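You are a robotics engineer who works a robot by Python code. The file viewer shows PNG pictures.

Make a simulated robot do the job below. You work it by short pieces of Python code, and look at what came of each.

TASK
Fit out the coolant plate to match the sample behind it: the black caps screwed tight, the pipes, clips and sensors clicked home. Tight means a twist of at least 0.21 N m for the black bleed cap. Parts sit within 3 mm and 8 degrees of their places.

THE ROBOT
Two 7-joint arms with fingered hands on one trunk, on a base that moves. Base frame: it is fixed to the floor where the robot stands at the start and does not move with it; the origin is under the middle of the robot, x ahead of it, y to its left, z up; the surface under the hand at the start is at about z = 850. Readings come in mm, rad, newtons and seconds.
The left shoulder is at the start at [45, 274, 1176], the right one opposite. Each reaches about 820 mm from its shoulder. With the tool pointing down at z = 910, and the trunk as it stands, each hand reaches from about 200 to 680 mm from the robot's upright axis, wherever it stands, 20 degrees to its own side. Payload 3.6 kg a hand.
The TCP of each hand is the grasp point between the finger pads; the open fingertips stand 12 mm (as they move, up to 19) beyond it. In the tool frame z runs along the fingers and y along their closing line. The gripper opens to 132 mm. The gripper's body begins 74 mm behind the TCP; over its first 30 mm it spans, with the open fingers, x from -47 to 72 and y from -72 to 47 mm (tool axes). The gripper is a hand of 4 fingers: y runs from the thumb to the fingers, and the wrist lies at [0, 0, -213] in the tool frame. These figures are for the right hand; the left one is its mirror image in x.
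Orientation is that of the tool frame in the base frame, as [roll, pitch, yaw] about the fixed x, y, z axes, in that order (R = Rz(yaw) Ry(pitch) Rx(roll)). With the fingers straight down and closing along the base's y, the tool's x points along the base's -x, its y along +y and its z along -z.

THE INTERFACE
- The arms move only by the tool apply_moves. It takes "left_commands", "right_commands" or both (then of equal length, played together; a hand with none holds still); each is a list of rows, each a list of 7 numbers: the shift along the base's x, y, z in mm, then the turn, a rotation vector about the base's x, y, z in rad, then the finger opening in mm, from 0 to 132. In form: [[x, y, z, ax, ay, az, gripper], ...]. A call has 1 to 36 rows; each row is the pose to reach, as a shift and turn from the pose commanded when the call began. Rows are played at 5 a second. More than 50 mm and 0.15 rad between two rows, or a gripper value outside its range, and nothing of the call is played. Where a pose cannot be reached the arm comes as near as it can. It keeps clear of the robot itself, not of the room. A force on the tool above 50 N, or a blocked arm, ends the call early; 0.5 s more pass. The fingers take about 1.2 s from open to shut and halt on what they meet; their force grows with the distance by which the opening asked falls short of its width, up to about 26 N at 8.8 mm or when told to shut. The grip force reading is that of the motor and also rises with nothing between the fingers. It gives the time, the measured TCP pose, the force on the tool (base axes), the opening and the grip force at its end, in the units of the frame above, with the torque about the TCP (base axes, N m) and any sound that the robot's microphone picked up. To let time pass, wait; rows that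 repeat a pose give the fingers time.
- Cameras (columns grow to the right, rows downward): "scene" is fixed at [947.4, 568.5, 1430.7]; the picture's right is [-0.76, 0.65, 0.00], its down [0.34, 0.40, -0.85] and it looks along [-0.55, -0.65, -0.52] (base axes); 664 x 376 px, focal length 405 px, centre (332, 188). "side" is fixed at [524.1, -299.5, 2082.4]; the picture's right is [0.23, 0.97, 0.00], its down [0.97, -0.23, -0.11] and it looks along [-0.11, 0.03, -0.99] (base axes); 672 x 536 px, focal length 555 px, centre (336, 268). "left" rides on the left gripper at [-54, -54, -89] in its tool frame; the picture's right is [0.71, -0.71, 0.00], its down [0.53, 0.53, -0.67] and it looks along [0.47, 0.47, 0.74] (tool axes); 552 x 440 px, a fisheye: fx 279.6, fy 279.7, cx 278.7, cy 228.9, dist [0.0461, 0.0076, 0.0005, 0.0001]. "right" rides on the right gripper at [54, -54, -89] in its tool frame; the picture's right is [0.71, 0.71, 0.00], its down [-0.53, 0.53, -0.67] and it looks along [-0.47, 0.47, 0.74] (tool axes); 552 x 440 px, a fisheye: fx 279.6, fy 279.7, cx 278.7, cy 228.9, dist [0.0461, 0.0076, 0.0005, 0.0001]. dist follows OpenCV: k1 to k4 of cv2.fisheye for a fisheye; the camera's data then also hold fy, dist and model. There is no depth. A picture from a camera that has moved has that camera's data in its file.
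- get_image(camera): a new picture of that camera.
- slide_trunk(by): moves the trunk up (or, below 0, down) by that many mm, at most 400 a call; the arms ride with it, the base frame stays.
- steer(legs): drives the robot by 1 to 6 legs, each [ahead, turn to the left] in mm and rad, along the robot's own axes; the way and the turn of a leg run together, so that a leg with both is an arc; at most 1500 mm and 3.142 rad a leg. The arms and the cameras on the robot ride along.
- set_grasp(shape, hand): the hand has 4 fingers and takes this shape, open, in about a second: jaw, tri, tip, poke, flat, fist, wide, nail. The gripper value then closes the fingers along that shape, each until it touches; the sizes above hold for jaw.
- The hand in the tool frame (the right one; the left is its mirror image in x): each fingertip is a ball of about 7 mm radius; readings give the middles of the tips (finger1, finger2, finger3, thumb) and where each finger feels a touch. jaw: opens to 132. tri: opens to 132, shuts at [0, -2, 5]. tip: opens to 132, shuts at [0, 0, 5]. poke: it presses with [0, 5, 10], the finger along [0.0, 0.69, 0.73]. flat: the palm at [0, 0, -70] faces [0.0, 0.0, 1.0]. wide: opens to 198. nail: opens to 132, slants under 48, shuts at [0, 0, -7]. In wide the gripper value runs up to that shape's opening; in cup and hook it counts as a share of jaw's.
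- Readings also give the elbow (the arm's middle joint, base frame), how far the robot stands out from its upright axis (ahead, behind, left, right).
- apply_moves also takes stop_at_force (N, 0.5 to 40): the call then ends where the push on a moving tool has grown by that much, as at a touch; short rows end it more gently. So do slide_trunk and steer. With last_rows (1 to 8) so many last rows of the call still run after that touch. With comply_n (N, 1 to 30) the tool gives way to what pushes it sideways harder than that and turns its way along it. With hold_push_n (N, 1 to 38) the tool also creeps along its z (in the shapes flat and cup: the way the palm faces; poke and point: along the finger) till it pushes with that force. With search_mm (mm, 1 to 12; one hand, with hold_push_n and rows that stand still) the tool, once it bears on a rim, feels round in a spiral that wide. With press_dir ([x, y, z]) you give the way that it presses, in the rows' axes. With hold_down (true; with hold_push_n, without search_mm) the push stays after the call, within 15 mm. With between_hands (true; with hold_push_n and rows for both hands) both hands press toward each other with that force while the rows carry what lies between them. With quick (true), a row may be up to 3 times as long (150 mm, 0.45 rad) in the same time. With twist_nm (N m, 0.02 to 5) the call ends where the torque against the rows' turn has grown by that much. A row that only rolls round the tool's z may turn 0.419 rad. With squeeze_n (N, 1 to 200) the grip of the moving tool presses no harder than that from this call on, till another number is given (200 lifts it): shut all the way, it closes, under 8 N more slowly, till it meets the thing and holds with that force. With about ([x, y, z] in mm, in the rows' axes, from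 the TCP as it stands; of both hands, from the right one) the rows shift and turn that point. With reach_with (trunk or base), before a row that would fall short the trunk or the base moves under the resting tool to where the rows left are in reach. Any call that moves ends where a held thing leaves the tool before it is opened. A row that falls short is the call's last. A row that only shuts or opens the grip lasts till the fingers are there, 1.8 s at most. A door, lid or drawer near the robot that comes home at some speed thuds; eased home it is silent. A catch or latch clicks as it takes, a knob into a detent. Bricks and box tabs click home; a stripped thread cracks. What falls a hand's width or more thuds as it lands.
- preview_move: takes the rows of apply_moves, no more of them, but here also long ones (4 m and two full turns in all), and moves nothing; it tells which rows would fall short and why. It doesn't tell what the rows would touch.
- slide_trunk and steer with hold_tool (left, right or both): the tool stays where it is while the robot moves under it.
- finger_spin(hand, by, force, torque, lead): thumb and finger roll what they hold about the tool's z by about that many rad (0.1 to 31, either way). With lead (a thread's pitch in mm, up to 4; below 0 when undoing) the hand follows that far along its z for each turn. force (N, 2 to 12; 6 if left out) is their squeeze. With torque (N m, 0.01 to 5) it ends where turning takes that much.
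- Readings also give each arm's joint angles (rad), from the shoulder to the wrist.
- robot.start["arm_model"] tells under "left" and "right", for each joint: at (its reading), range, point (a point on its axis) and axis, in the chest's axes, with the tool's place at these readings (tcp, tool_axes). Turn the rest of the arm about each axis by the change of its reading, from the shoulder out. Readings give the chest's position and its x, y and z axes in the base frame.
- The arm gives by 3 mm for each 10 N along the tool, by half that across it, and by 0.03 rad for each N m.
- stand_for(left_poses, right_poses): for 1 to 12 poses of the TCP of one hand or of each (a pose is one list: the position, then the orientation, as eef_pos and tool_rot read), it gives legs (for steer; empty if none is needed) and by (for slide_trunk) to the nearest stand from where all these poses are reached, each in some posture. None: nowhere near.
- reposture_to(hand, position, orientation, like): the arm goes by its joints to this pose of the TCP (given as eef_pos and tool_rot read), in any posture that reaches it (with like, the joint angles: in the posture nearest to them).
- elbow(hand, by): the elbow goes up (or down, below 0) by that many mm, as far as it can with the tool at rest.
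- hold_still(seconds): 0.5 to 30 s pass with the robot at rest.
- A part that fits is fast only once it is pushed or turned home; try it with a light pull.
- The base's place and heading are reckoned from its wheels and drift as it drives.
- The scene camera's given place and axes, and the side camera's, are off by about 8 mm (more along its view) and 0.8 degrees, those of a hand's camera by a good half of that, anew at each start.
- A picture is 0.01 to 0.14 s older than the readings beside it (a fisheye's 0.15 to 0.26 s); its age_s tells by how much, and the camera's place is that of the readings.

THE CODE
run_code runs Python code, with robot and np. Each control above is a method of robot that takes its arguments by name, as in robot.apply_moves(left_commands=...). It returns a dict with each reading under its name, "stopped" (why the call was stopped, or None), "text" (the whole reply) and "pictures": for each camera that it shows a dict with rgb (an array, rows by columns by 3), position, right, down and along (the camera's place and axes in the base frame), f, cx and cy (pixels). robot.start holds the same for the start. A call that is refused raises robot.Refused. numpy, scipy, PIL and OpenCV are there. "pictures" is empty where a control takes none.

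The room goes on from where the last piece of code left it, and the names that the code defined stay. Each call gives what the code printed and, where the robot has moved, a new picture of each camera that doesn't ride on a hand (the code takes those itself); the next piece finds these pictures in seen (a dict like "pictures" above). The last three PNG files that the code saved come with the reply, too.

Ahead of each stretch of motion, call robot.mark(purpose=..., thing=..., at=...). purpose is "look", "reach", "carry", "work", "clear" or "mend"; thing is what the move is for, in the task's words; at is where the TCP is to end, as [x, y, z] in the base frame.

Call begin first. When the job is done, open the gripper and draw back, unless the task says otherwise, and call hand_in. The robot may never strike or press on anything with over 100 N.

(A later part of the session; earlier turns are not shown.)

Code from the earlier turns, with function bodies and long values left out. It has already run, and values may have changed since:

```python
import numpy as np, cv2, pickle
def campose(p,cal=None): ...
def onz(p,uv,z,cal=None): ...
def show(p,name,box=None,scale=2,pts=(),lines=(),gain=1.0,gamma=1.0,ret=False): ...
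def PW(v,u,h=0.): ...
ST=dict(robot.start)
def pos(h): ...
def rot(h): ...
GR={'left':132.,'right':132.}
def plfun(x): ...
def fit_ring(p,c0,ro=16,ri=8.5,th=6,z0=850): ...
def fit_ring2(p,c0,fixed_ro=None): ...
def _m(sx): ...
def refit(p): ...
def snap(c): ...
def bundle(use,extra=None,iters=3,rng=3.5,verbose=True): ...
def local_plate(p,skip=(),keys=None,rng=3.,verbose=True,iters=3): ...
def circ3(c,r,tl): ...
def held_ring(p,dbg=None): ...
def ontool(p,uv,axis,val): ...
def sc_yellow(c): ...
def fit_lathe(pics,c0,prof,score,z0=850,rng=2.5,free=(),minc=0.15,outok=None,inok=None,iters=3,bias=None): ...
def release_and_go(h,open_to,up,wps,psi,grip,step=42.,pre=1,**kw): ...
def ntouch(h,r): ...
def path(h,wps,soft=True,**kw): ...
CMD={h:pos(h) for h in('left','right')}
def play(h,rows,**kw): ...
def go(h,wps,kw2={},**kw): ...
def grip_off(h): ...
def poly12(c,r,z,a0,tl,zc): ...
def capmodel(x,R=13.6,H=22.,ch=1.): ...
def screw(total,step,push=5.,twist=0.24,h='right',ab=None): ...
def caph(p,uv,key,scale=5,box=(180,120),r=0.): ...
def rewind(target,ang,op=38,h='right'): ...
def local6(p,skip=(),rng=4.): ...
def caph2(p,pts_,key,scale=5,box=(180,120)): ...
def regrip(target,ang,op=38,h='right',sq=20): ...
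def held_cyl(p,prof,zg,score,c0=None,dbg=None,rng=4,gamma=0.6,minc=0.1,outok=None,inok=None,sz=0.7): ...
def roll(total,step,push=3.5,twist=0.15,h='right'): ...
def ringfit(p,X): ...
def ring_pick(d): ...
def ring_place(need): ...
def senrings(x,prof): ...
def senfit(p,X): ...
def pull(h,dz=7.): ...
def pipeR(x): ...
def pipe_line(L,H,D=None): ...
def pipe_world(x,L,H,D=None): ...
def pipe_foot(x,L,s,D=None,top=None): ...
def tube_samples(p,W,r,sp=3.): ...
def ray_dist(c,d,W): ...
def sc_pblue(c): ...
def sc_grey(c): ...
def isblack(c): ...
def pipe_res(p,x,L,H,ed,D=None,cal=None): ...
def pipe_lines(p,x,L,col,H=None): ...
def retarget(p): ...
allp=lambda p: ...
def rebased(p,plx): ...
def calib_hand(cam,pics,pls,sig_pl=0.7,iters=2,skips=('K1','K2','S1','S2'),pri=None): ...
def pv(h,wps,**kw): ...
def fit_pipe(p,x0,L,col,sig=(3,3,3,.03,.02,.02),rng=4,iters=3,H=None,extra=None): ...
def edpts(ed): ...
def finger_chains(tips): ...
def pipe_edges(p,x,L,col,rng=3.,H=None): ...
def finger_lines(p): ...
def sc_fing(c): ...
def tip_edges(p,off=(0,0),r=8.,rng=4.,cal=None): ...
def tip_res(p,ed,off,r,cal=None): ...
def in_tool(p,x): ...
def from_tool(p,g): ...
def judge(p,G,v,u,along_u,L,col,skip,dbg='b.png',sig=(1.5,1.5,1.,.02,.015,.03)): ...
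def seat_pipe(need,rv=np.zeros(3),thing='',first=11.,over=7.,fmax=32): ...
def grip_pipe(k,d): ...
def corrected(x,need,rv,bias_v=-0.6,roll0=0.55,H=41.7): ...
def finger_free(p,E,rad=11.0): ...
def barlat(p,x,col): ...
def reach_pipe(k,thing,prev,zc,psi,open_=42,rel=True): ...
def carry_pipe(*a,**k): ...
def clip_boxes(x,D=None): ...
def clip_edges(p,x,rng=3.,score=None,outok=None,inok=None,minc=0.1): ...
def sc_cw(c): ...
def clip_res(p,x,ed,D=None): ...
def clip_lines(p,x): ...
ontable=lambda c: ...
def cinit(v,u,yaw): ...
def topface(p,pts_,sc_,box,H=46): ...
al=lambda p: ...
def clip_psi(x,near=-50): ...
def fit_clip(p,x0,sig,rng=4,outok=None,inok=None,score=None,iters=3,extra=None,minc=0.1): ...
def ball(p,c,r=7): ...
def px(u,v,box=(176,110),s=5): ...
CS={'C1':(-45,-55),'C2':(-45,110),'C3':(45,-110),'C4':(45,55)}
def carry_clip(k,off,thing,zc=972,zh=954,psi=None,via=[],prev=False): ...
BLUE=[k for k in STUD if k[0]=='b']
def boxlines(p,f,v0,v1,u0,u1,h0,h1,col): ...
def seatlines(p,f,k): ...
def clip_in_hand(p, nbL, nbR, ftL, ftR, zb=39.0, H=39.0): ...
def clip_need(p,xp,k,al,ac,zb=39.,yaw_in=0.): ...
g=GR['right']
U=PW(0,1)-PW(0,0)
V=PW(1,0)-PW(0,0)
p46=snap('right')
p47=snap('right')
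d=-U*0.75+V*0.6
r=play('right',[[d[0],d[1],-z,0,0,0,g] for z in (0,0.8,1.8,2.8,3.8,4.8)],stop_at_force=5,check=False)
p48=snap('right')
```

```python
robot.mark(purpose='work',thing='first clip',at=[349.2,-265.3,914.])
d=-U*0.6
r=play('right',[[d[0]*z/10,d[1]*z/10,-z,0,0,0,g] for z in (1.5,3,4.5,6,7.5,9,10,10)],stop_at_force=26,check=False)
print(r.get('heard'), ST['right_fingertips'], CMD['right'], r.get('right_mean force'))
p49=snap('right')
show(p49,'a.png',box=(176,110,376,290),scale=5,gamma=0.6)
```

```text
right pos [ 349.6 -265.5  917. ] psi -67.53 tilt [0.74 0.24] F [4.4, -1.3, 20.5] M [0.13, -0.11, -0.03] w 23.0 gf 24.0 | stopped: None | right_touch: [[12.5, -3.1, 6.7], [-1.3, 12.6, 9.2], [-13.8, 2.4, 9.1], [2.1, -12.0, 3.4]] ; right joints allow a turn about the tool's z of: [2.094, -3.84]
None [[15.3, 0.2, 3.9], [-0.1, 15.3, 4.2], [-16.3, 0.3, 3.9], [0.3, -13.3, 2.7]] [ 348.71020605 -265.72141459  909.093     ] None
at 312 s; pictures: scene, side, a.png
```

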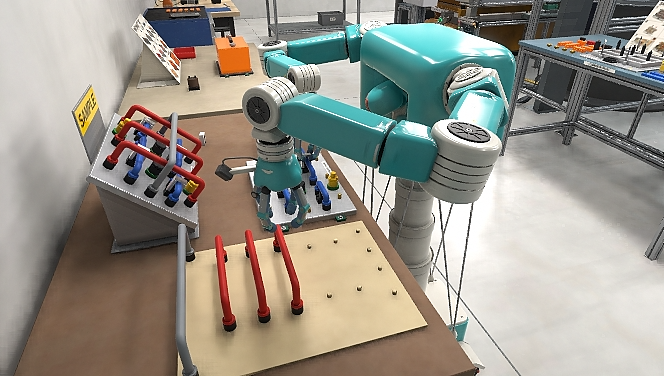

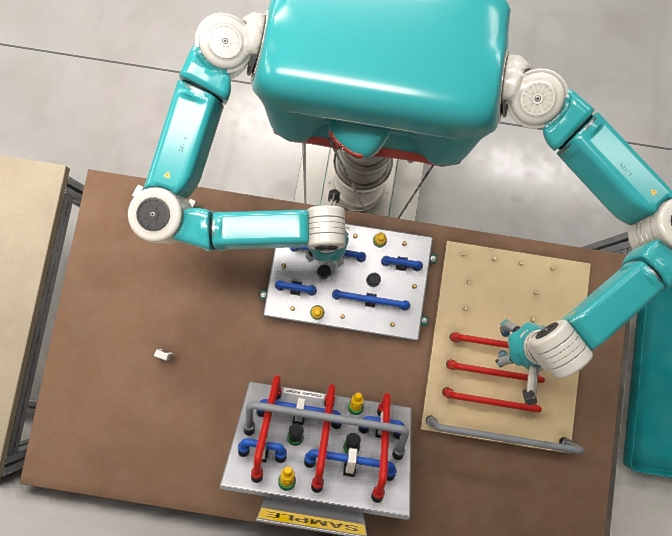

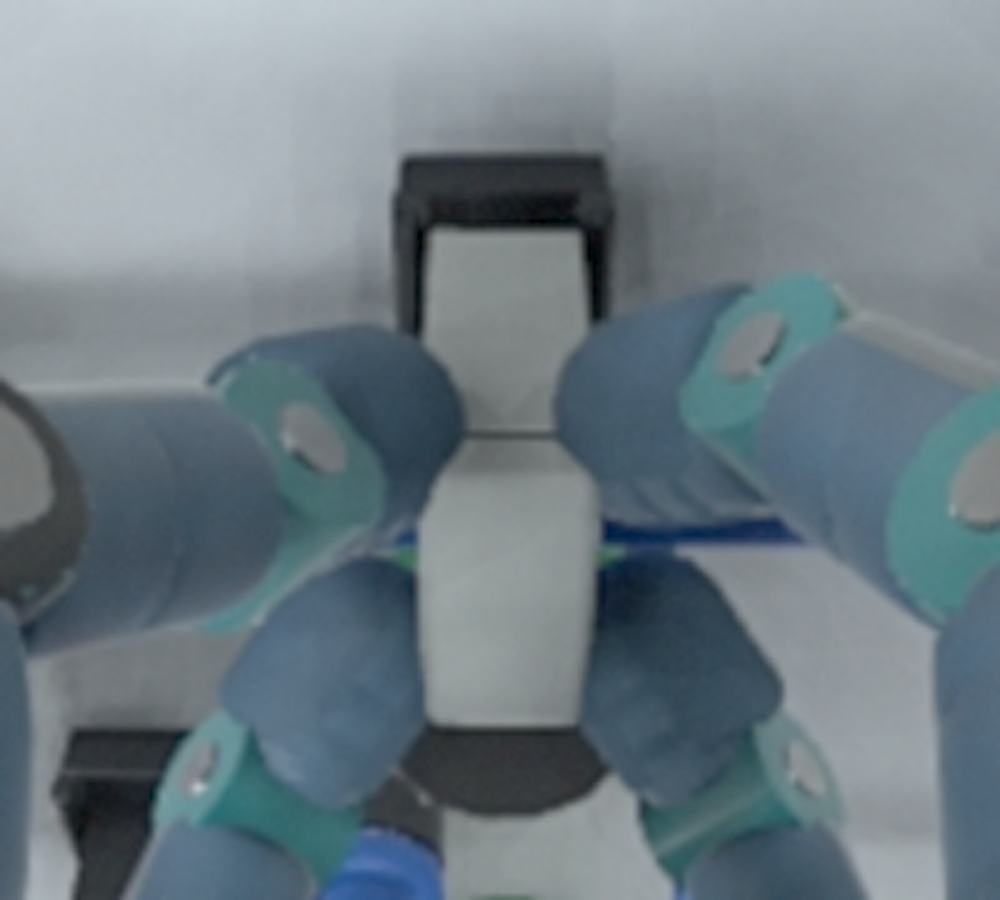

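```python
robot.mark(purpose='mend',thing='first clip',at=[351.5,-266.3,921.])
r=play('right',[[0,0,5,0,0,0,12],[0,0,9.5,0,0,0,12],[0,0,9.5,0,0,0,36]],check=False)
print(r.get('heard'))
p50=snap('right')
show(p50,'a.png',box=(176,110,376,290),scale=5,gamma=0.6)
```

```text
right pos [ 347.2 -264.9  918.2] psi -67.53 tilt [ 0.15 -0.12] F [-0.6, 0.2, 0.6] M [0.03, 0.04, -0.02] w 36.2 gf 0.0 | stopped: None | right joints allow a turn about the tool's z of: [2.094, -3.84]
None
at 313 s; pictures: scene, side, a.png
```

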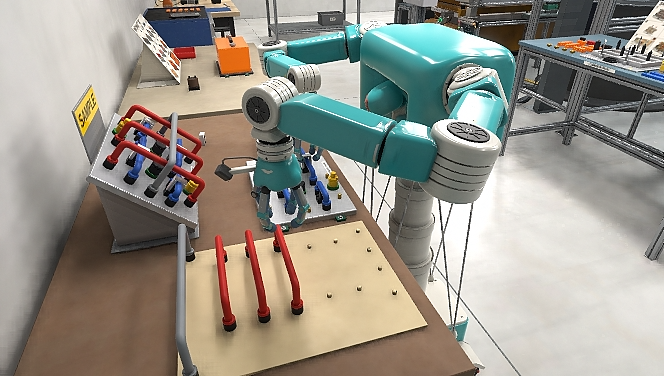

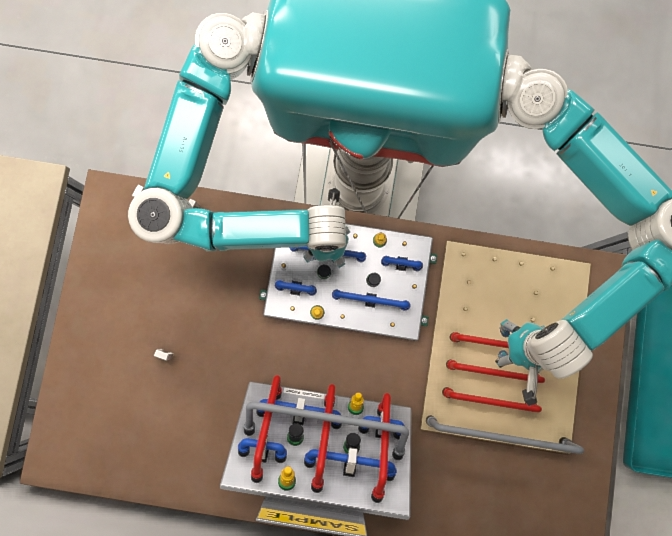

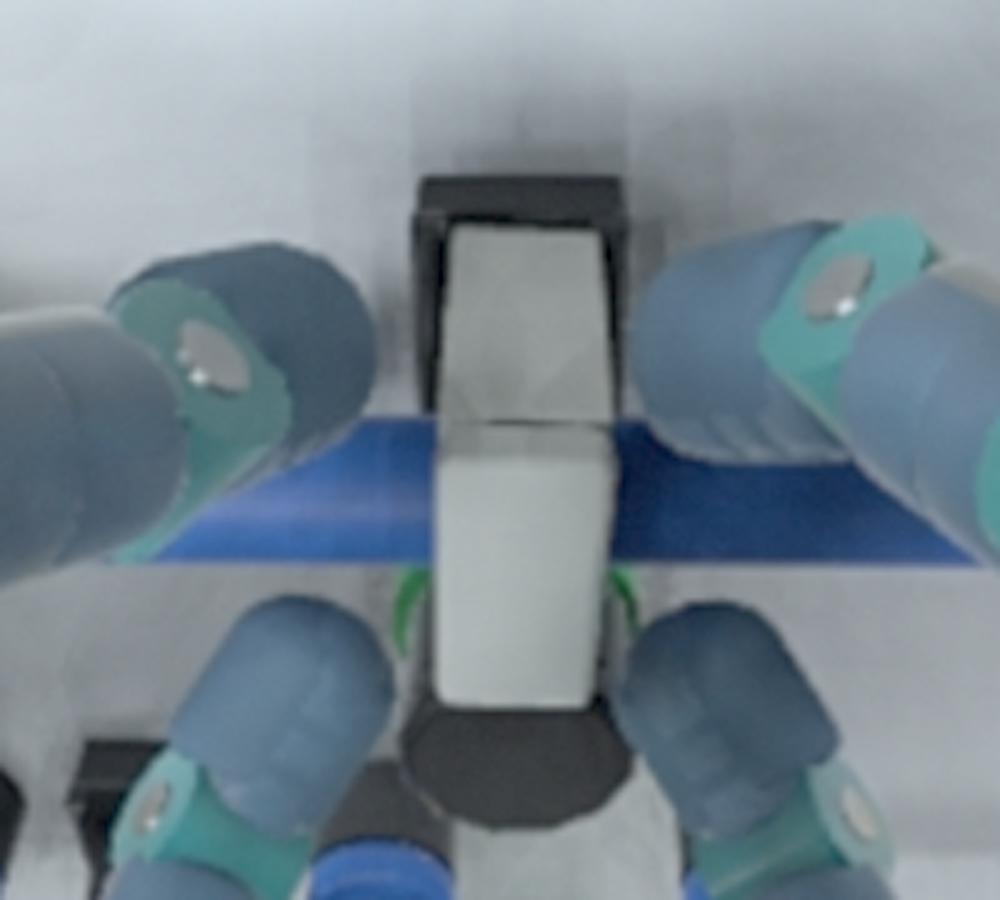

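```python
p50=snap('right')
xp=local_plate(p50,skip=('K1','K2','S1','S2')+tuple(BLUE),rng=5); f=plfun(xp)
def vh(p,f,uv,v,k):
    o=f(*CS[k],0); Vv=f(CS[k][0]+1,CS[k][1],0)-o; Uu=f(CS[k][0],CS[k][1]+1,0)-o
    C=campose(p)[0]; d=np.array(onz(p,uv,850.)).ravel()-C; t=(v-(C-o)@Vv)/(d@Vv); X=C+t*d
    return np.array([(X-o)@Uu,X[2]-o[2]]).round(2)
print('seat near bottom',vh(p50,f,px(521,176),-14.6,'C1'),'floor',vh(p50,f,px(521,210),-14.6,'C1'))
print('clip near bottom',vh(p50,f,px(453,225),-14.2,'C1'),vh(p50,f,px(600,229),-14.2,'C1'),'leg top',vh(p50,f,px(527,423),-14.2,'C1'),'near top',vh(p50,f,px(527,460),-14.2,'C1'),'far top',vh(p50,f,px(437,706),14.2,'C1'),vh(p50,f,px(594,708),14.2,'C1'))
print('TCP rel seat',(p50['tcp']-f(*CS['C1'],0))@V,(p50['tcp']-f(*CS['C1'],0))@U,p50['tcp'][2]-xp[3])
show(p50,'a.png',box=(236,135,326,225),scale=11,gamma=0.45)
```

```text
studs ['gb', 'r1n', 'r2n'] shift [-1.28  1.58  0.44] yaw 0.02 rms 0.15
seat near bottom [-0.    0.71] floor [0.03 8.74]
clip near bottom [-6.74 11.28] [ 7.88 12.  ] leg top [ 0.65 45.45] near top [ 0.65 50.37] far top [-7.39 49.85] [ 6.92 49.99]
TCP rel seat -3.2072111588697263 -0.7376671142283067 51.697711319022915
at 313 s; pictures: a.png
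```

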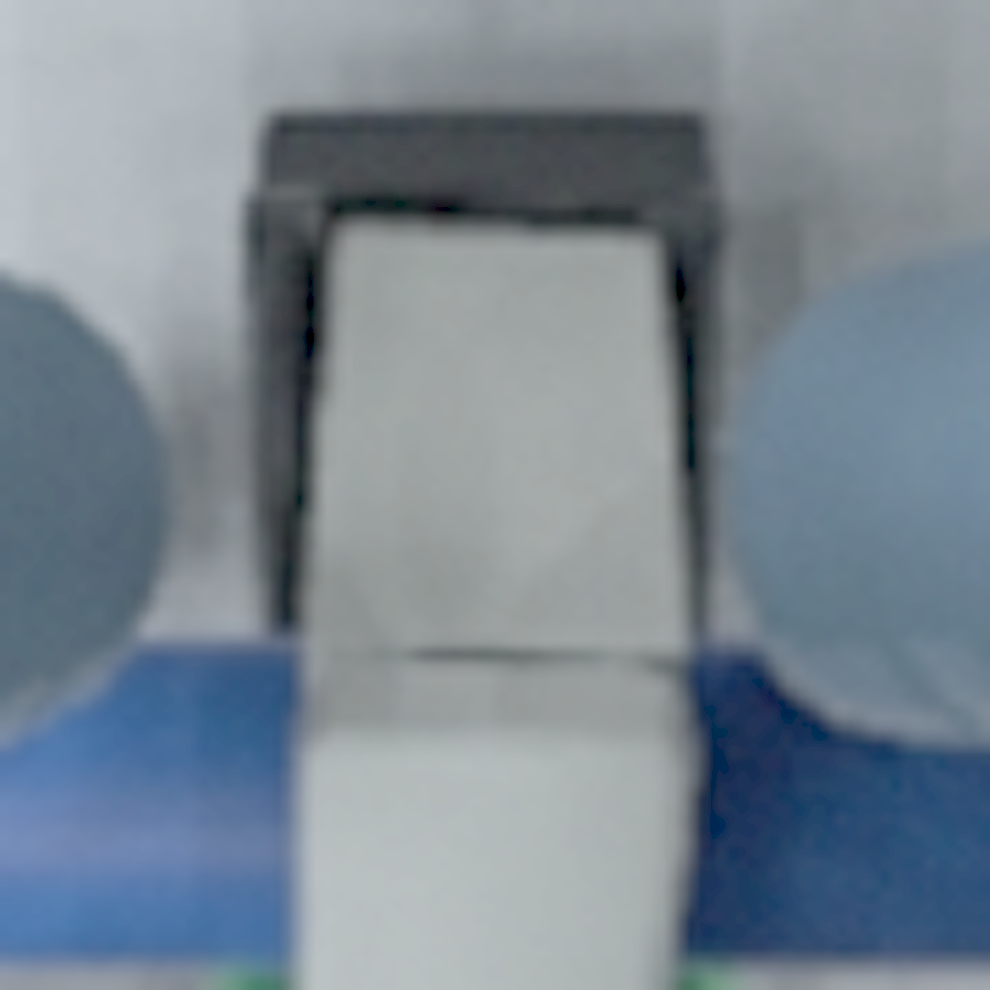

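```python
d=V*3.0+U*0.6+[0,0,3.2]
r=play('right',[[*d,0,0,0,36],[*d,0,0,0,12]],check=False)
print(ST['right_fingertips'])
p51=snap('right')
show(p51,'b.png',box=(176,110,376,290),scale=5,gamma=0.6)
if 17<ST['right_width']<28:
    robot.mark(purpose='work',thing='first clip',at=list(pos('right')-[0,0,3]))
    d=-U*0.6
    r=play('right',[[d[0]*z/10,d[1]*z/10,-z,0,0,0,12] for z in (1.5,3,4.5,6,7.5,9,10)],stop_at_force=24,check=False)
    print(r.get('heard'), ST['right_fingertips'], CMD['right'])
p52=snap('right')
show(p52,'a.png',box=(176,110,376,290),scale=5,gamma=0.6)
```

```text
right pos [ 349.9 -266.7  921.6] psi -67.41 tilt [0.21 0.03] F [0.6, 0.8, -0.2] M [0.03, -0.06, -0.01] w 20.2 gf 23.9 | stopped: None | right_touch: [[14.5, -3.1, 6.7], [-3.5, 13.4, 7.3], [-12.9, 3.2, 7.3], [1.3, -11.1, 4.4]] ; right joints allow a turn about the tool's z of: [2.094, -3.84]
[[16.4, -1.1, 6.0], [-0.3, 15.3, 4.4], [-14.9, 0.2, 3.9], [-0.2, -13.6, 4.5]]
right pos [ 350.7 -265.3  918.7] psi -67.30 tilt [ 0.62 -0.05] F [-1.0, -0.2, 15.7] M [-0.01, -0.1, 0.0] w 20.3 gf 23.9 | stopped: None | right_touch: [[14.4, -2.8, 6.2], [-3.6, 13.1, 8.7], [-12.9, 3.4, 7.7], [2.3, -11.2, 4.0]] ; right joints allow a turn about the tool's z of: [2.094, -3.84] ; heard: snap
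snap [[16.4, -1.1, 6.0], [-0.1, 14.8, 3.3], [-14.9, 0.2, 3.9], [-0.2, -13.6, 4.5]] [ 350.69151355 -266.34654841  912.353799  ]
at 316 s; pictures: scene, side, b.png, a.png
```

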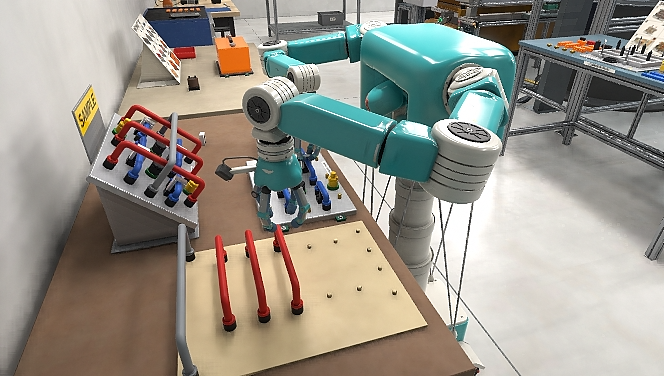

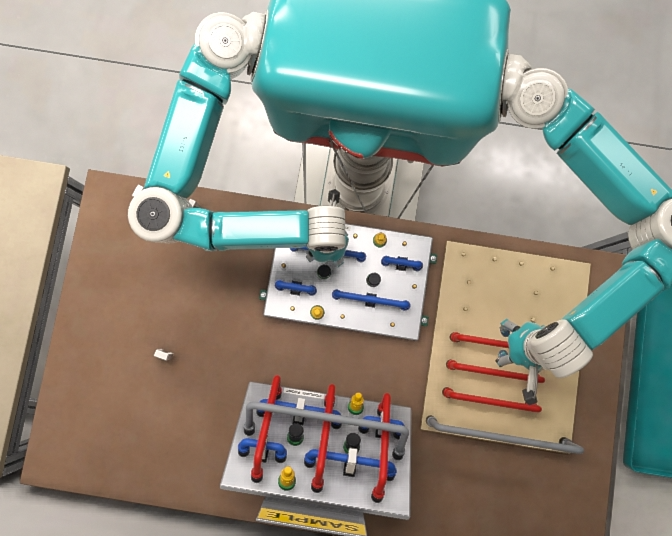

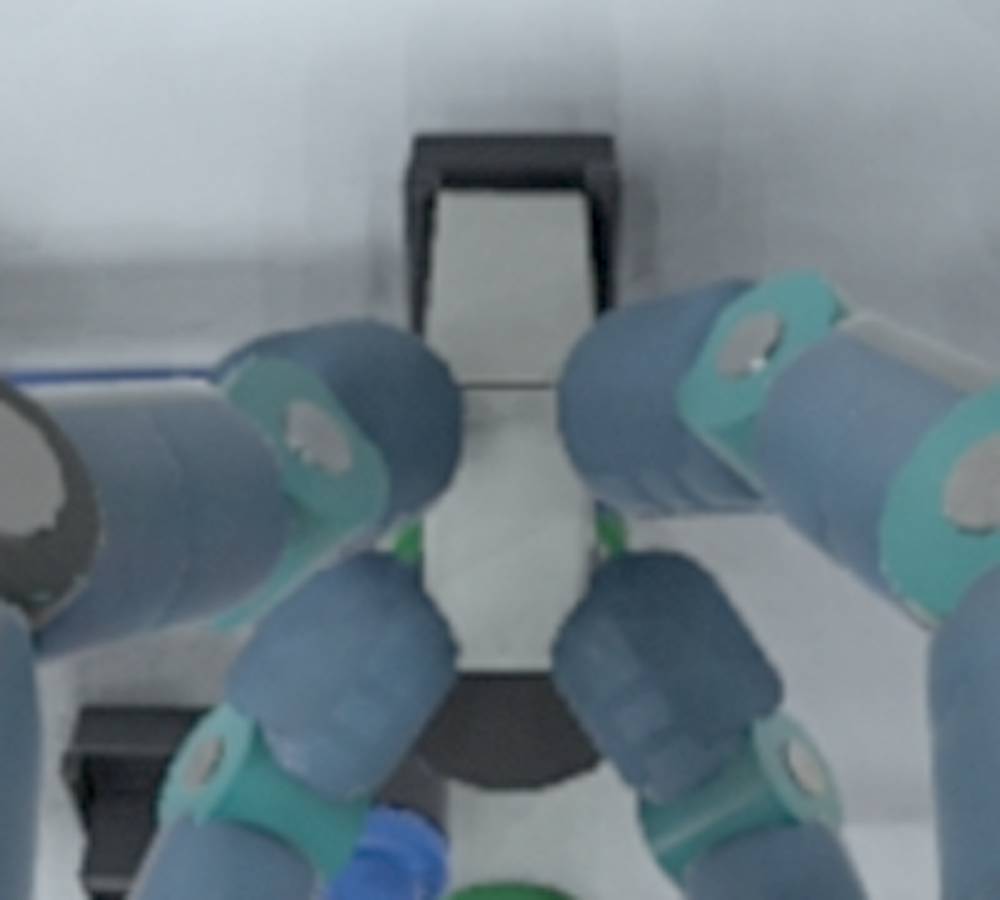

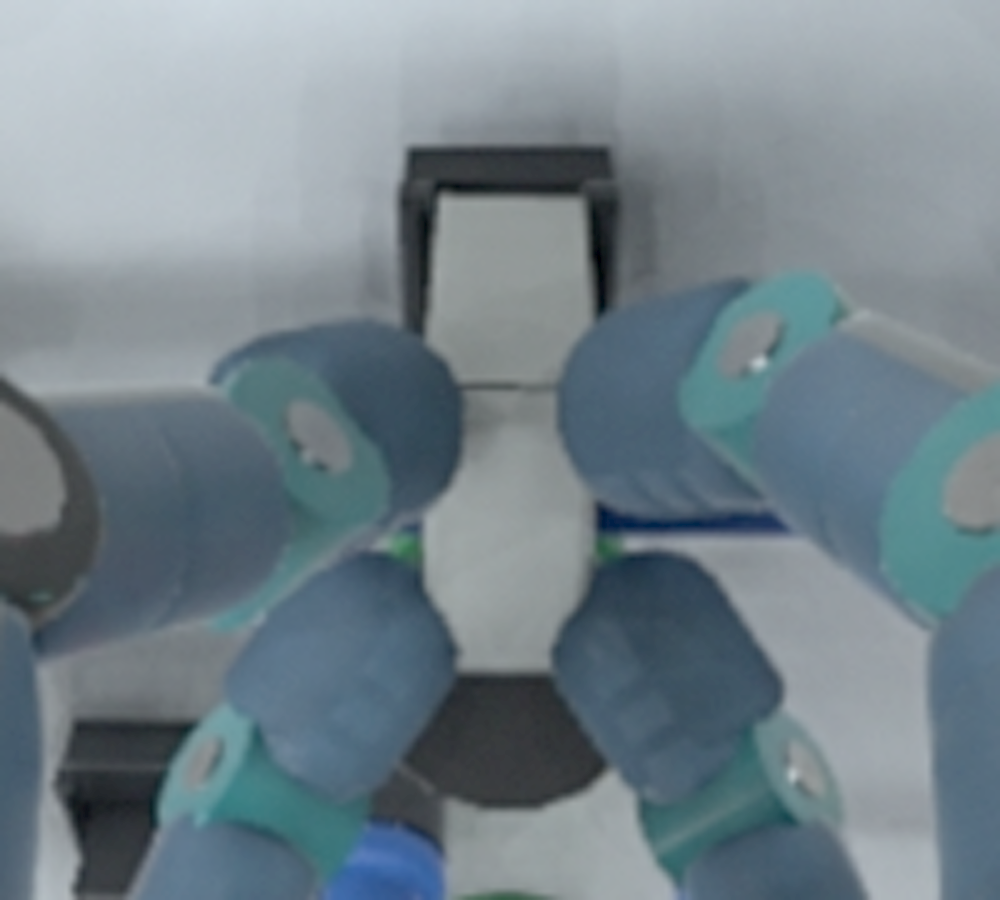

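```python
F,rose=pull('right',8.5)
p53=snap('right')
show(p53,'a.png',box=(176,110,376,290),scale=5,gamma=0.6)
print(ST['right_touch'],ST['right_width'])
```

```text
right pos [ 350.8 -265.3  918.9] psi -67.36 tilt [ 0.23 -0.03] F [-1.4, 1.7, 0.0] M [0.04, -0.06, 0.03] w 20.2 gf 24.1 | stopped: None | right_touch: [[13.9, -3.5, 5.8], [-2.8, 12.4, 7.9], [-13.1, 2.9, 7.3], [2.2, -11.7, 4.2]] ; right joints allow a turn about the tool's z of: [2.094, -3.84]
pull 0.0 rose 0.2
[[13.9, -3.5, 5.8], [-2.8, 12.4, 7.9], [-13.1, 2.9, 7.3], [2.2, -11.7, 4.2]] 20.2
at 317 s; pictures: scene, side, a.png
```

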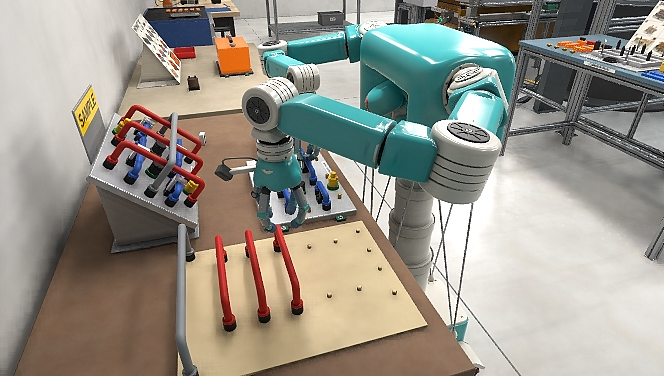

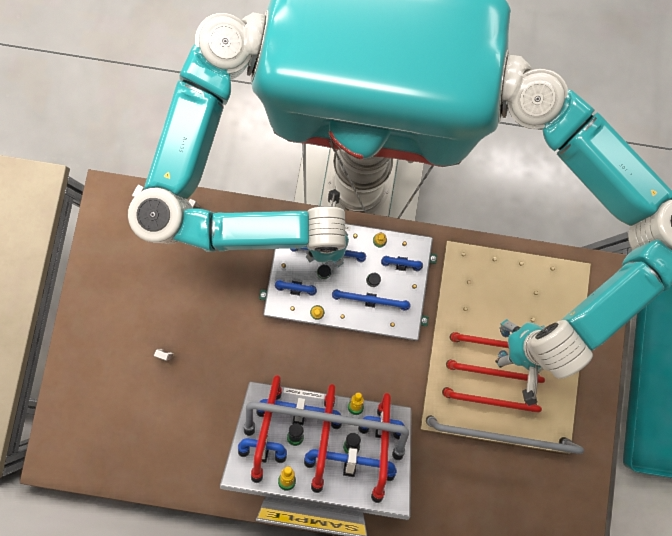

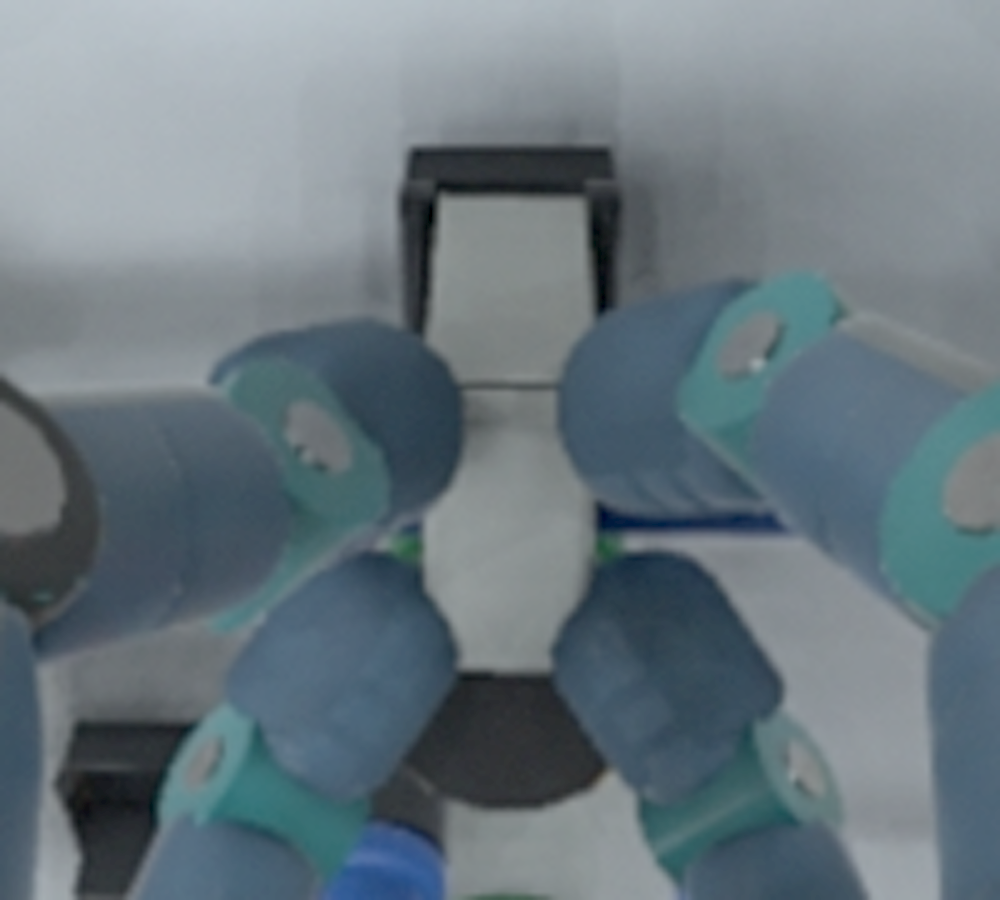

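```python
print(CMD['right'])
r=play('right',[[0,0,z,0,0,0,12] for z in (1.3,2.6,2.6)],check=False)
p54=snap('right')
show(p54,'a.png',box=(176,110,376,290),scale=5,gamma=0.6)
```

```text
[ 350.78705948 -266.10908389  920.2676593 ]
right pos [ 350.4 -266.4  921.3] psi -67.47 tilt [ 0.26 -0.08] F [-0.2, 0.6, 0.1] M [0.03, -0.03, 0.04] w 20.2 gf 24.0 | stopped: None | right_touch: [[13.4, -3.0, 5.9], [-2.6, 13.8, 6.6], [-13.7, 2.7, 8.7], [1.6, -10.4, 3.4]] ; right joints allow a turn about the tool's z of: [2.094, -3.84] ; heard: pop
at 318 s; pictures: scene, side, a.png
```

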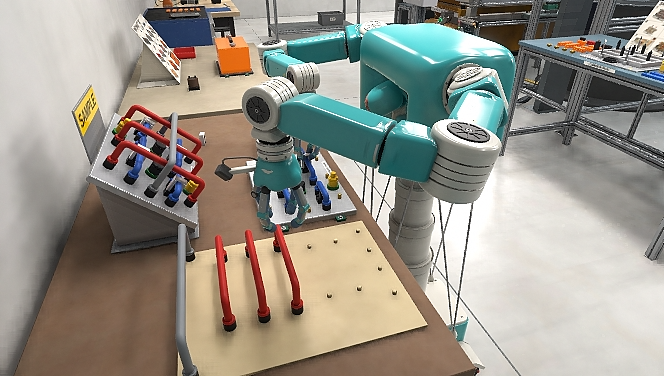

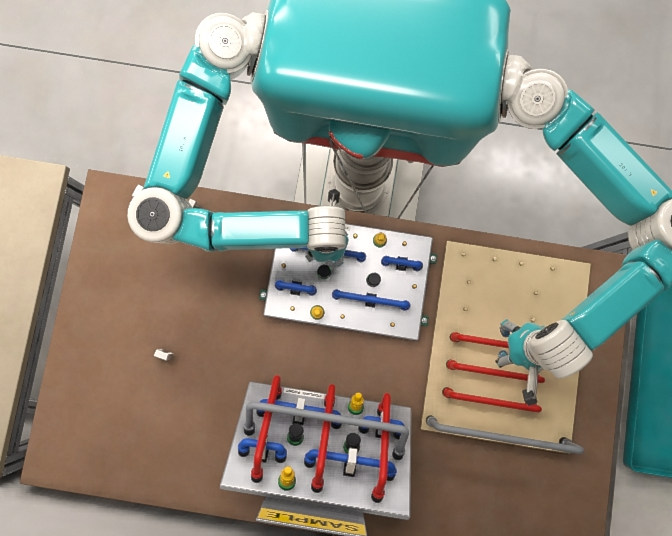

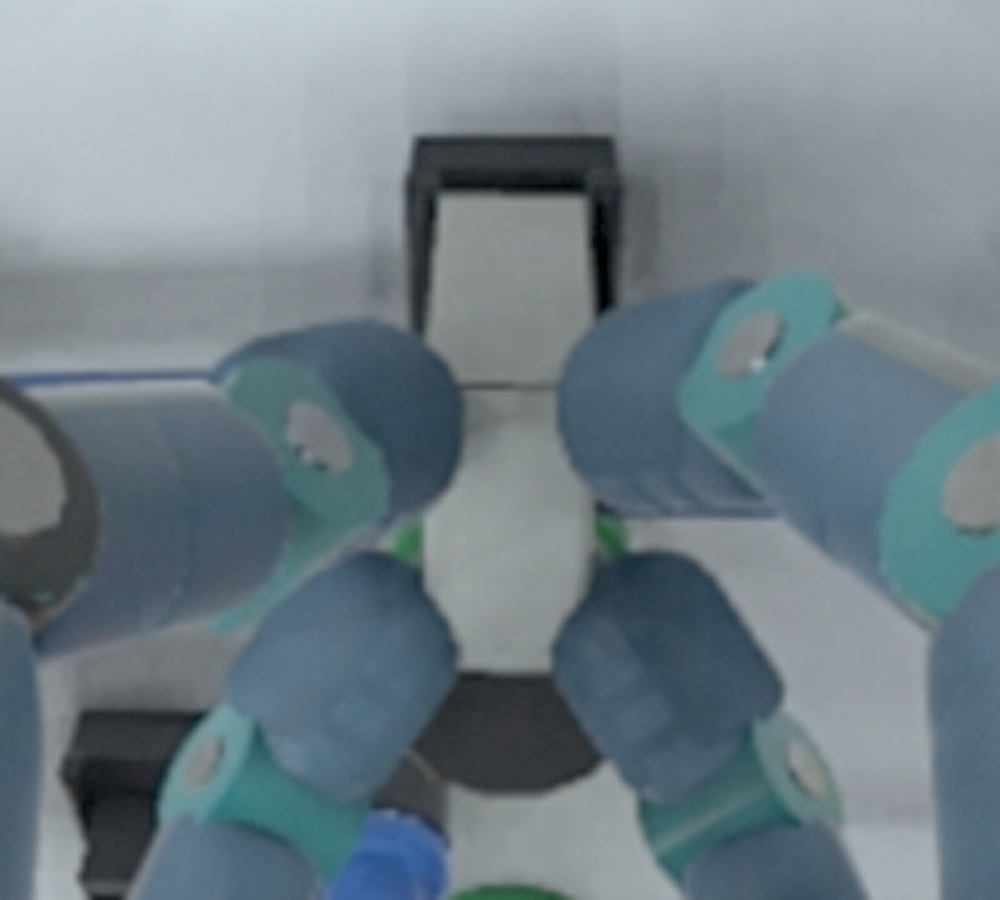

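```python
robot.mark(purpose='mend',thing='first clip',at=[350.5,-265.8,918.])
r=play('right',[[0,0,z,0,0,0,12] for z in (3,7,10,10.5)],check=False)
p55=snap('right')
show(p55,'a.png',box=(226,115,326,205),scale=10,gamma=0.5)
xp=local_plate(p55,skip=('K1','K2','S1','S2')+tuple(BLUE),rng=5); f=plfun(xp)
print('TCP rel seat',(p55['tcp']-f(*CS['C1'],0))@V,(p55['tcp']-f(*CS['C1'],0))@U,p55['tcp'][2]-xp[3])
for q in (p51,p52,p53,p54):
    xq=local_plate(q,skip=('K1','K2','S1','S2')+tuple(BLUE),rng=5); fq=plfun(xq)
    print('TCP rel seat',(q['tcp']-fq(*CS['C1'],0))@V,(q['tcp']-fq(*CS['C1'],0))@U,q['tcp'][2]-xq[3], 'far top',vh(q,fq,px(507,672),14.2,'C1'),'leg top',vh(q,fq,px(507,386),-14.2,'C1'))
```

```text
right pos [ 351.4 -266.4  932.3] psi -67.47 tilt [ 0.15 -0.12] F [-1.0, 0.5, -0.7] M [0.02, 0.02, 0.01] w 20.2 gf 24.1 | stopped: None | right_touch: [[13.7, -3.3, 6.0], [-2.5, 13.6, 6.9], [-13.5, 2.7, 8.2], [2.0, -11.2, 4.2]] ; right joints allow a turn about the tool's z of: [2.094, -3.84]
studs ['gb', 'r1n', 'r2n', 'r3n'] shift [-0.61  1.04 -0.9 ] yaw 0.12 rms 0.18
TCP rel seat 0.3284728976866939 -0.2020600590559024 67.13065240959509
studs ['gb', 'r1n', 'r2n'] shift [-1.99  0.51  0.4 ] yaw 0.09 rms 0.17
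TCP rel seat 0.1585130317939404 -0.06023434175625479 55.136397740931784 far top [-0.31 52.18] leg top [-0.26 48.61]
studs ['gb', 'r1n', 'r2n'] shift [-0.81  1.47  0.13] yaw 0.19 rms 0.15
TCP rel seat -0.4598772230577396 0.2805570078865002 52.50304879264479 far top [3.000e-02 4.907e+01] leg top [ 0.08 45.04]
studs ['gb', 'r1n', 'r2n'] shift [-0.81  1.47  0.21] yaw 0.15 rms 0.17
TCP rel seat -0.31995923903486023 0.28385093556911006 52.6203122540154 far top [3.000e-02 4.921e+01] leg top [ 0.07 45.38]
studs ['gb', 'r1n', 'r2n'] shift [-1.31  0.71  0.53] yaw 0.03 rms 0.16
TCP rel seat 0.006208042246692697 -0.07828474541779569 54.70009495281772 far top [-0.33 51.62] leg top [-0.29 47.94]
at 319 s; pictures: scene, side, a.png
```

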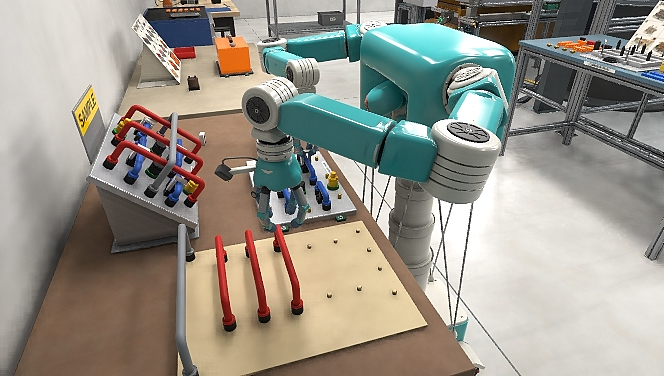

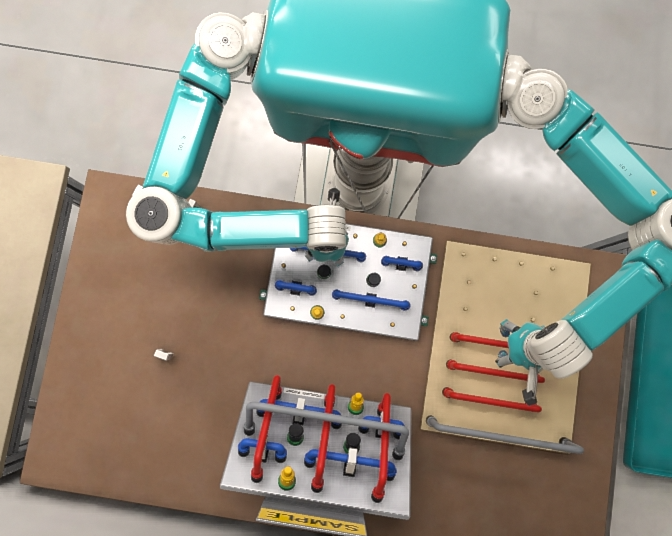

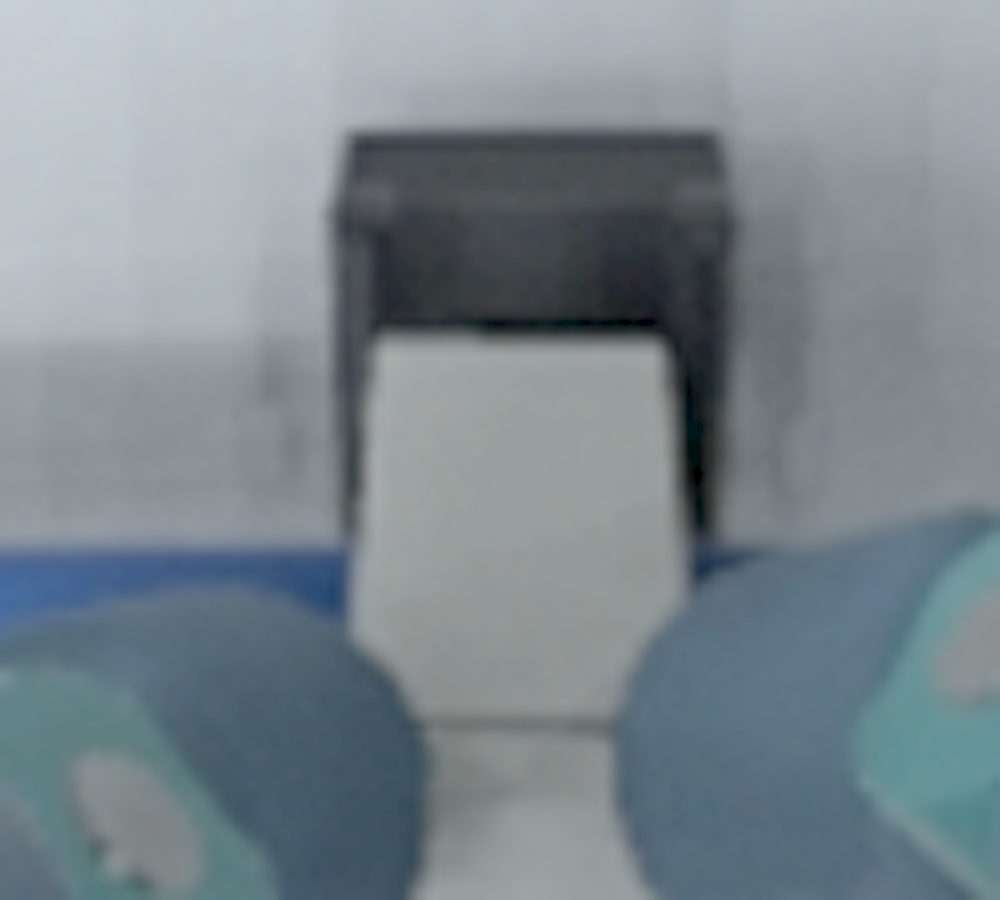

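```python
robot.mark(purpose='work',thing='first clip',at=[350.8,-265.6,918.])
print(CMD['right'])
z0=CMD['right'][2]
zs=[928.5,924.5,921,919,917.5,916,914.5,913,911.5,910.2]
r=play('right',[[*(U[:2]*(0.2-0.6*max(0,919-z)/9)),z-z0,0,0,0,12] for z in zs],stop_at_force=28,check=False)
print(r.get('heard'), ST['right_fingertips'], CMD['right'])
p56=snap('right')
show(p56,'a.png',box=(176,110,376,290),scale=5,gamma=0.6)
q=p56; xq=local_plate(q,skip=('K1','K2','S1','S2')+tuple(BLUE),rng=5); fq=plfun(xq)
print('TCP rel seat',(q['tcp']-fq(*CS['C1'],0))@V,(q['tcp']-fq(*CS['C1'],0))@U,q['tcp'][2]-xq[3])
```

```text
[ 350.88965915 -266.25745111  932.71815306]
right pos [ 350.8 -264.3  917.3] psi -67.41 tilt [ 0.6 -0. ] F [-2.2, -0.4, 19.0] M [0.01, -0.12, 0.0] w 20.3 gf 23.8 | stopped: None | right_touch: [[14.0, -3.5, 7.6], [-3.8, 12.7, 8.0], [-13.5, 3.5, 8.4], [2.3, -11.6, 4.9]] ; right joints allow a turn about the tool's z of: [2.094, -3.84] ; heard: snap
snap [[16.0, -1.1, 4.0], [0.0, 15.4, 4.0], [-14.9, 0.2, 3.9], [-0.2, -13.6, 4.5]] [ 350.85878308 -265.9025274   910.62      ]
studs ['gb', 'r1n', 'r2n'] shift [-0.66  2.28 -1.03] yaw 0.08 rms 0.16
TCP rel seat -0.4710236150688536 0.35613280664248365 52.2632860739144
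at 321 s; pictures: scene, side, a.png
```

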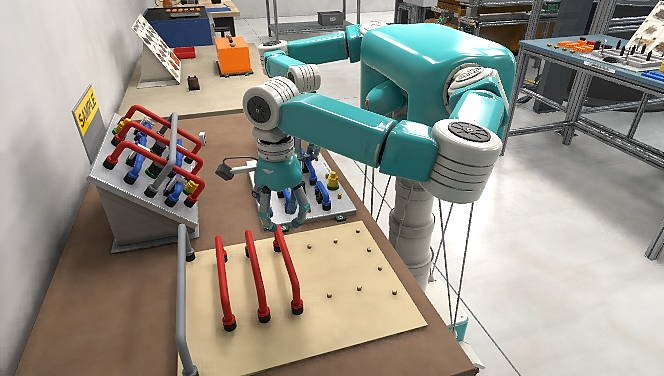

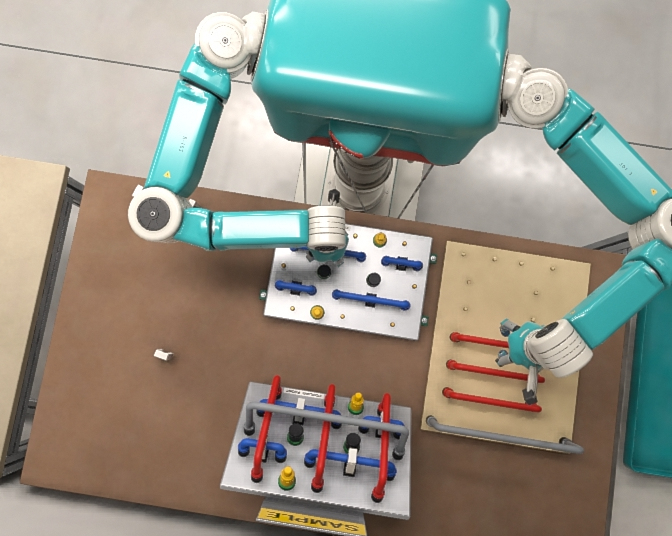

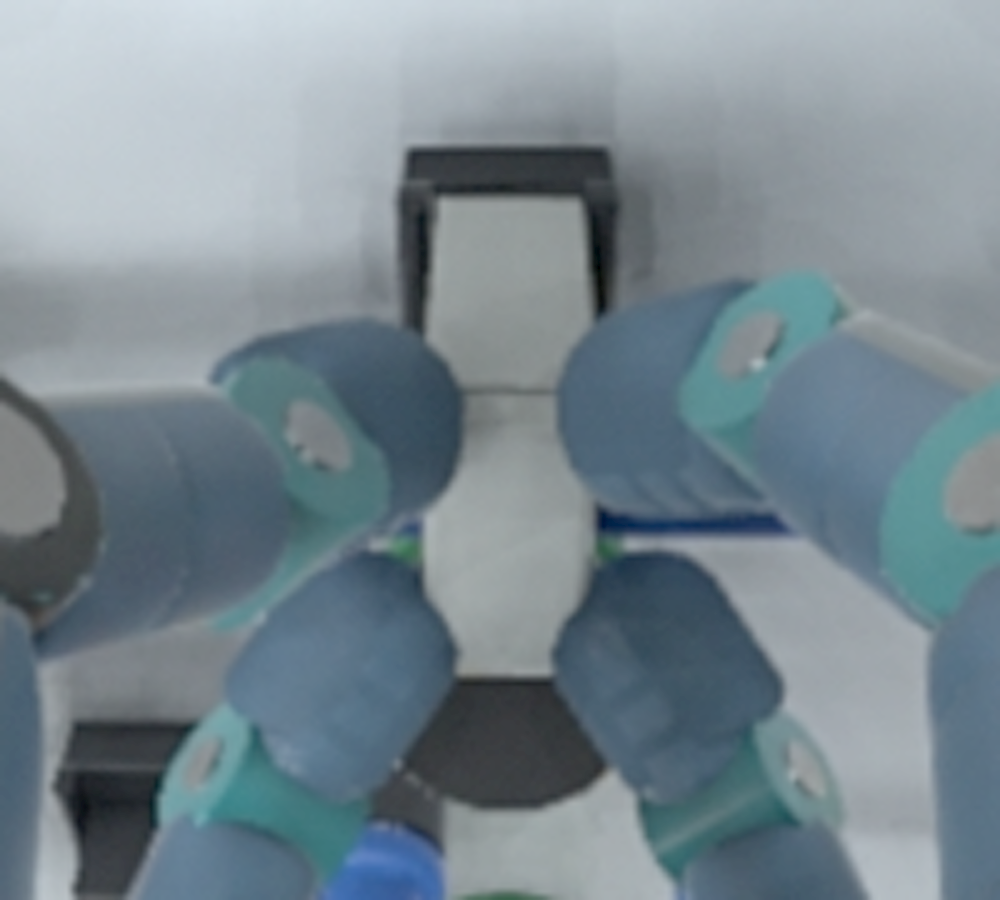

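```python
def soft_pull(h,dz,want=3.5,n=3):
    g=GR[h]; z0=pos(h)[2]
    r=play(h,[[0,0,dz*a,0,0,0,g] for a in (0.4,0.75,1,1)],check=False)
    for i in range(n):
        F=-ST[h+'_contact_force'][2]
        if F>want-1 or r.get('heard'): break
        s=min(1.4,(want-F)*0.36)
        r=play(h,[[0,0,s,0,0,0,g]]*2,check=False)
    print('pull',-ST[h+'_contact_force'][2],'rose',round(pos(h)[2]-z0,1),'heard',r.get('heard'),'cmd',CMD[h][2]); return r
r=soft_pull('right',9.7)
p57=snap('right')
show(p57,'a.png',box=(176,110,376,290),scale=5,gamma=0.6)
```

```text
right pos [ 351.7 -266.7  919.6] psi -67.24 tilt [0.14 0.06] F [0.2, 3.3, -0.2] M [0.12, -0.06, 0.01] w 20.3 gf 24.1 | stopped: None | right_touch: [[14.1, -3.2, 6.9], [-3.5, 12.6, 7.6], [-12.6, 3.3, 7.8], [1.6, -10.9, 3.6]] ; right joints allow a turn about the tool's z of: [2.094, -3.84] ; heard: pop
pull 0.2 rose 2.3 heard pop cmd 920.1220000000001
at 323 s; pictures: scene, side, a.png
```

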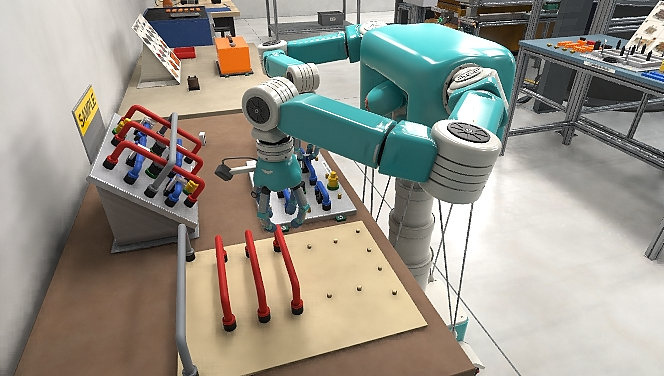

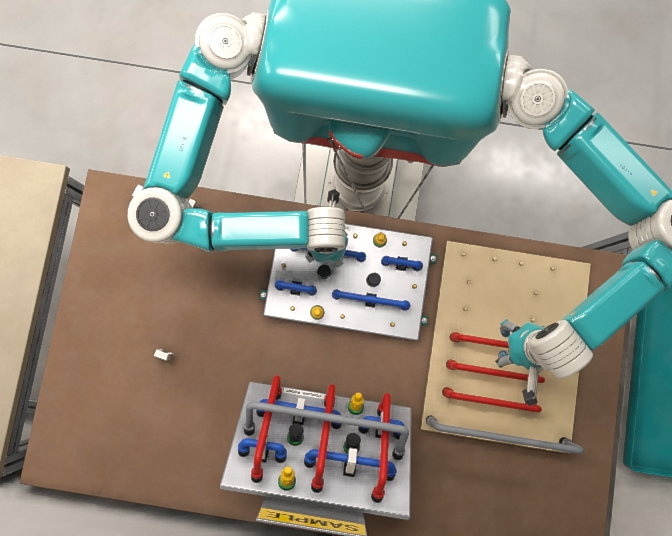

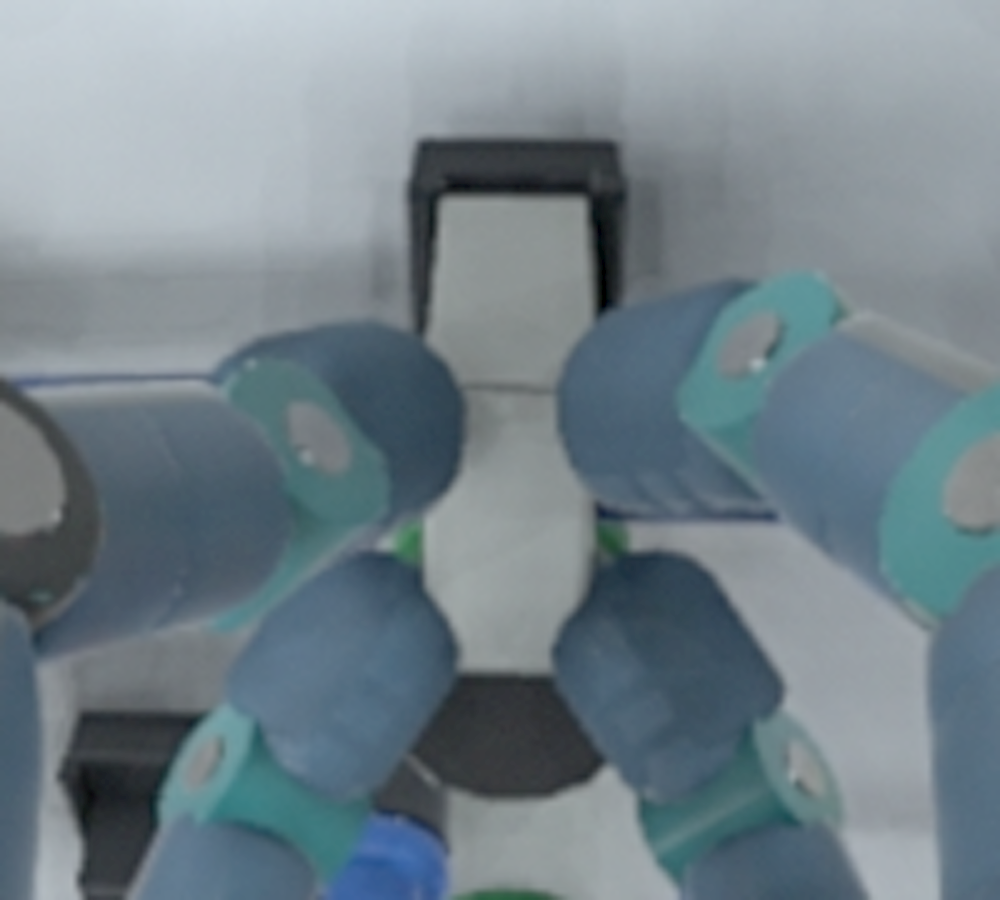

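```python
robot.mark(purpose='mend',thing='first clip',at=[350.8,-265.6,918.])
z0=CMD['right'][2]; print(CMD['right'])
zs=[923,928,932,928,924,921,919,917.5,916,914.5,913,911.5,910,908.5]
r=play('right',[[*(U[:2]*(0.5*min(1,(i+1)/3)-0.6*max(0,919-z)/9)-V[:2]*0.3),z-z0,0,0,0,12] for i,z in enumerate(zs)],stop_at_force=32,check=False)
print(r.get('heard'), ST['right_fingertips'], CMD['right'])
p58=snap('right')
show(p58,'a.png',box=(176,110,376,290),scale=5,gamma=0.6)
q=p58; xq=local_plate(q,skip=('K1','K2','S1','S2')+tuple(BLUE),rng=5); fq=plfun(xq)
print('TCP rel seat',(q['tcp']-fq(*CS['C1'],0))@V,(q['tcp']-fq(*CS['C1'],0))@U,q['tcp'][2]-xq[3])
```

```text
[ 351.10214815 -266.29026918  920.122     ]
right pos [ 349.5 -265.8  918.5] psi -67.30 tilt [ 0.71 -0.14] F [-1.7, -1.4, 23.1] M [-0.01, -0.13, 0.06] w 20.4 gf 24.2 | stopped: None | right_touch: [[13.3, -2.8, 7.1], [-3.7, 13.2, 7.8], [-12.9, 2.9, 7.4], [2.5, -10.7, 3.9]] ; right joints allow a turn about the tool's z of: [2.094, -3.84] ; heard: snap
snap [[16.6, 0.7, 4.4], [0.0, 16.1, 4.1], [-14.9, 0.2, 3.9], [-0.2, -13.6, 4.5]] [ 350.45053176 -266.12976298  909.421     ]
studs ['gb', 'r1n', 'r2n'] shift [-1.74  0.66  0.08] yaw 0.07 rms 0.16
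TCP rel seat -0.7139608850232649 0.37332782963351135 52.3550796675421
at 326 s; pictures: scene, side, a.png
```

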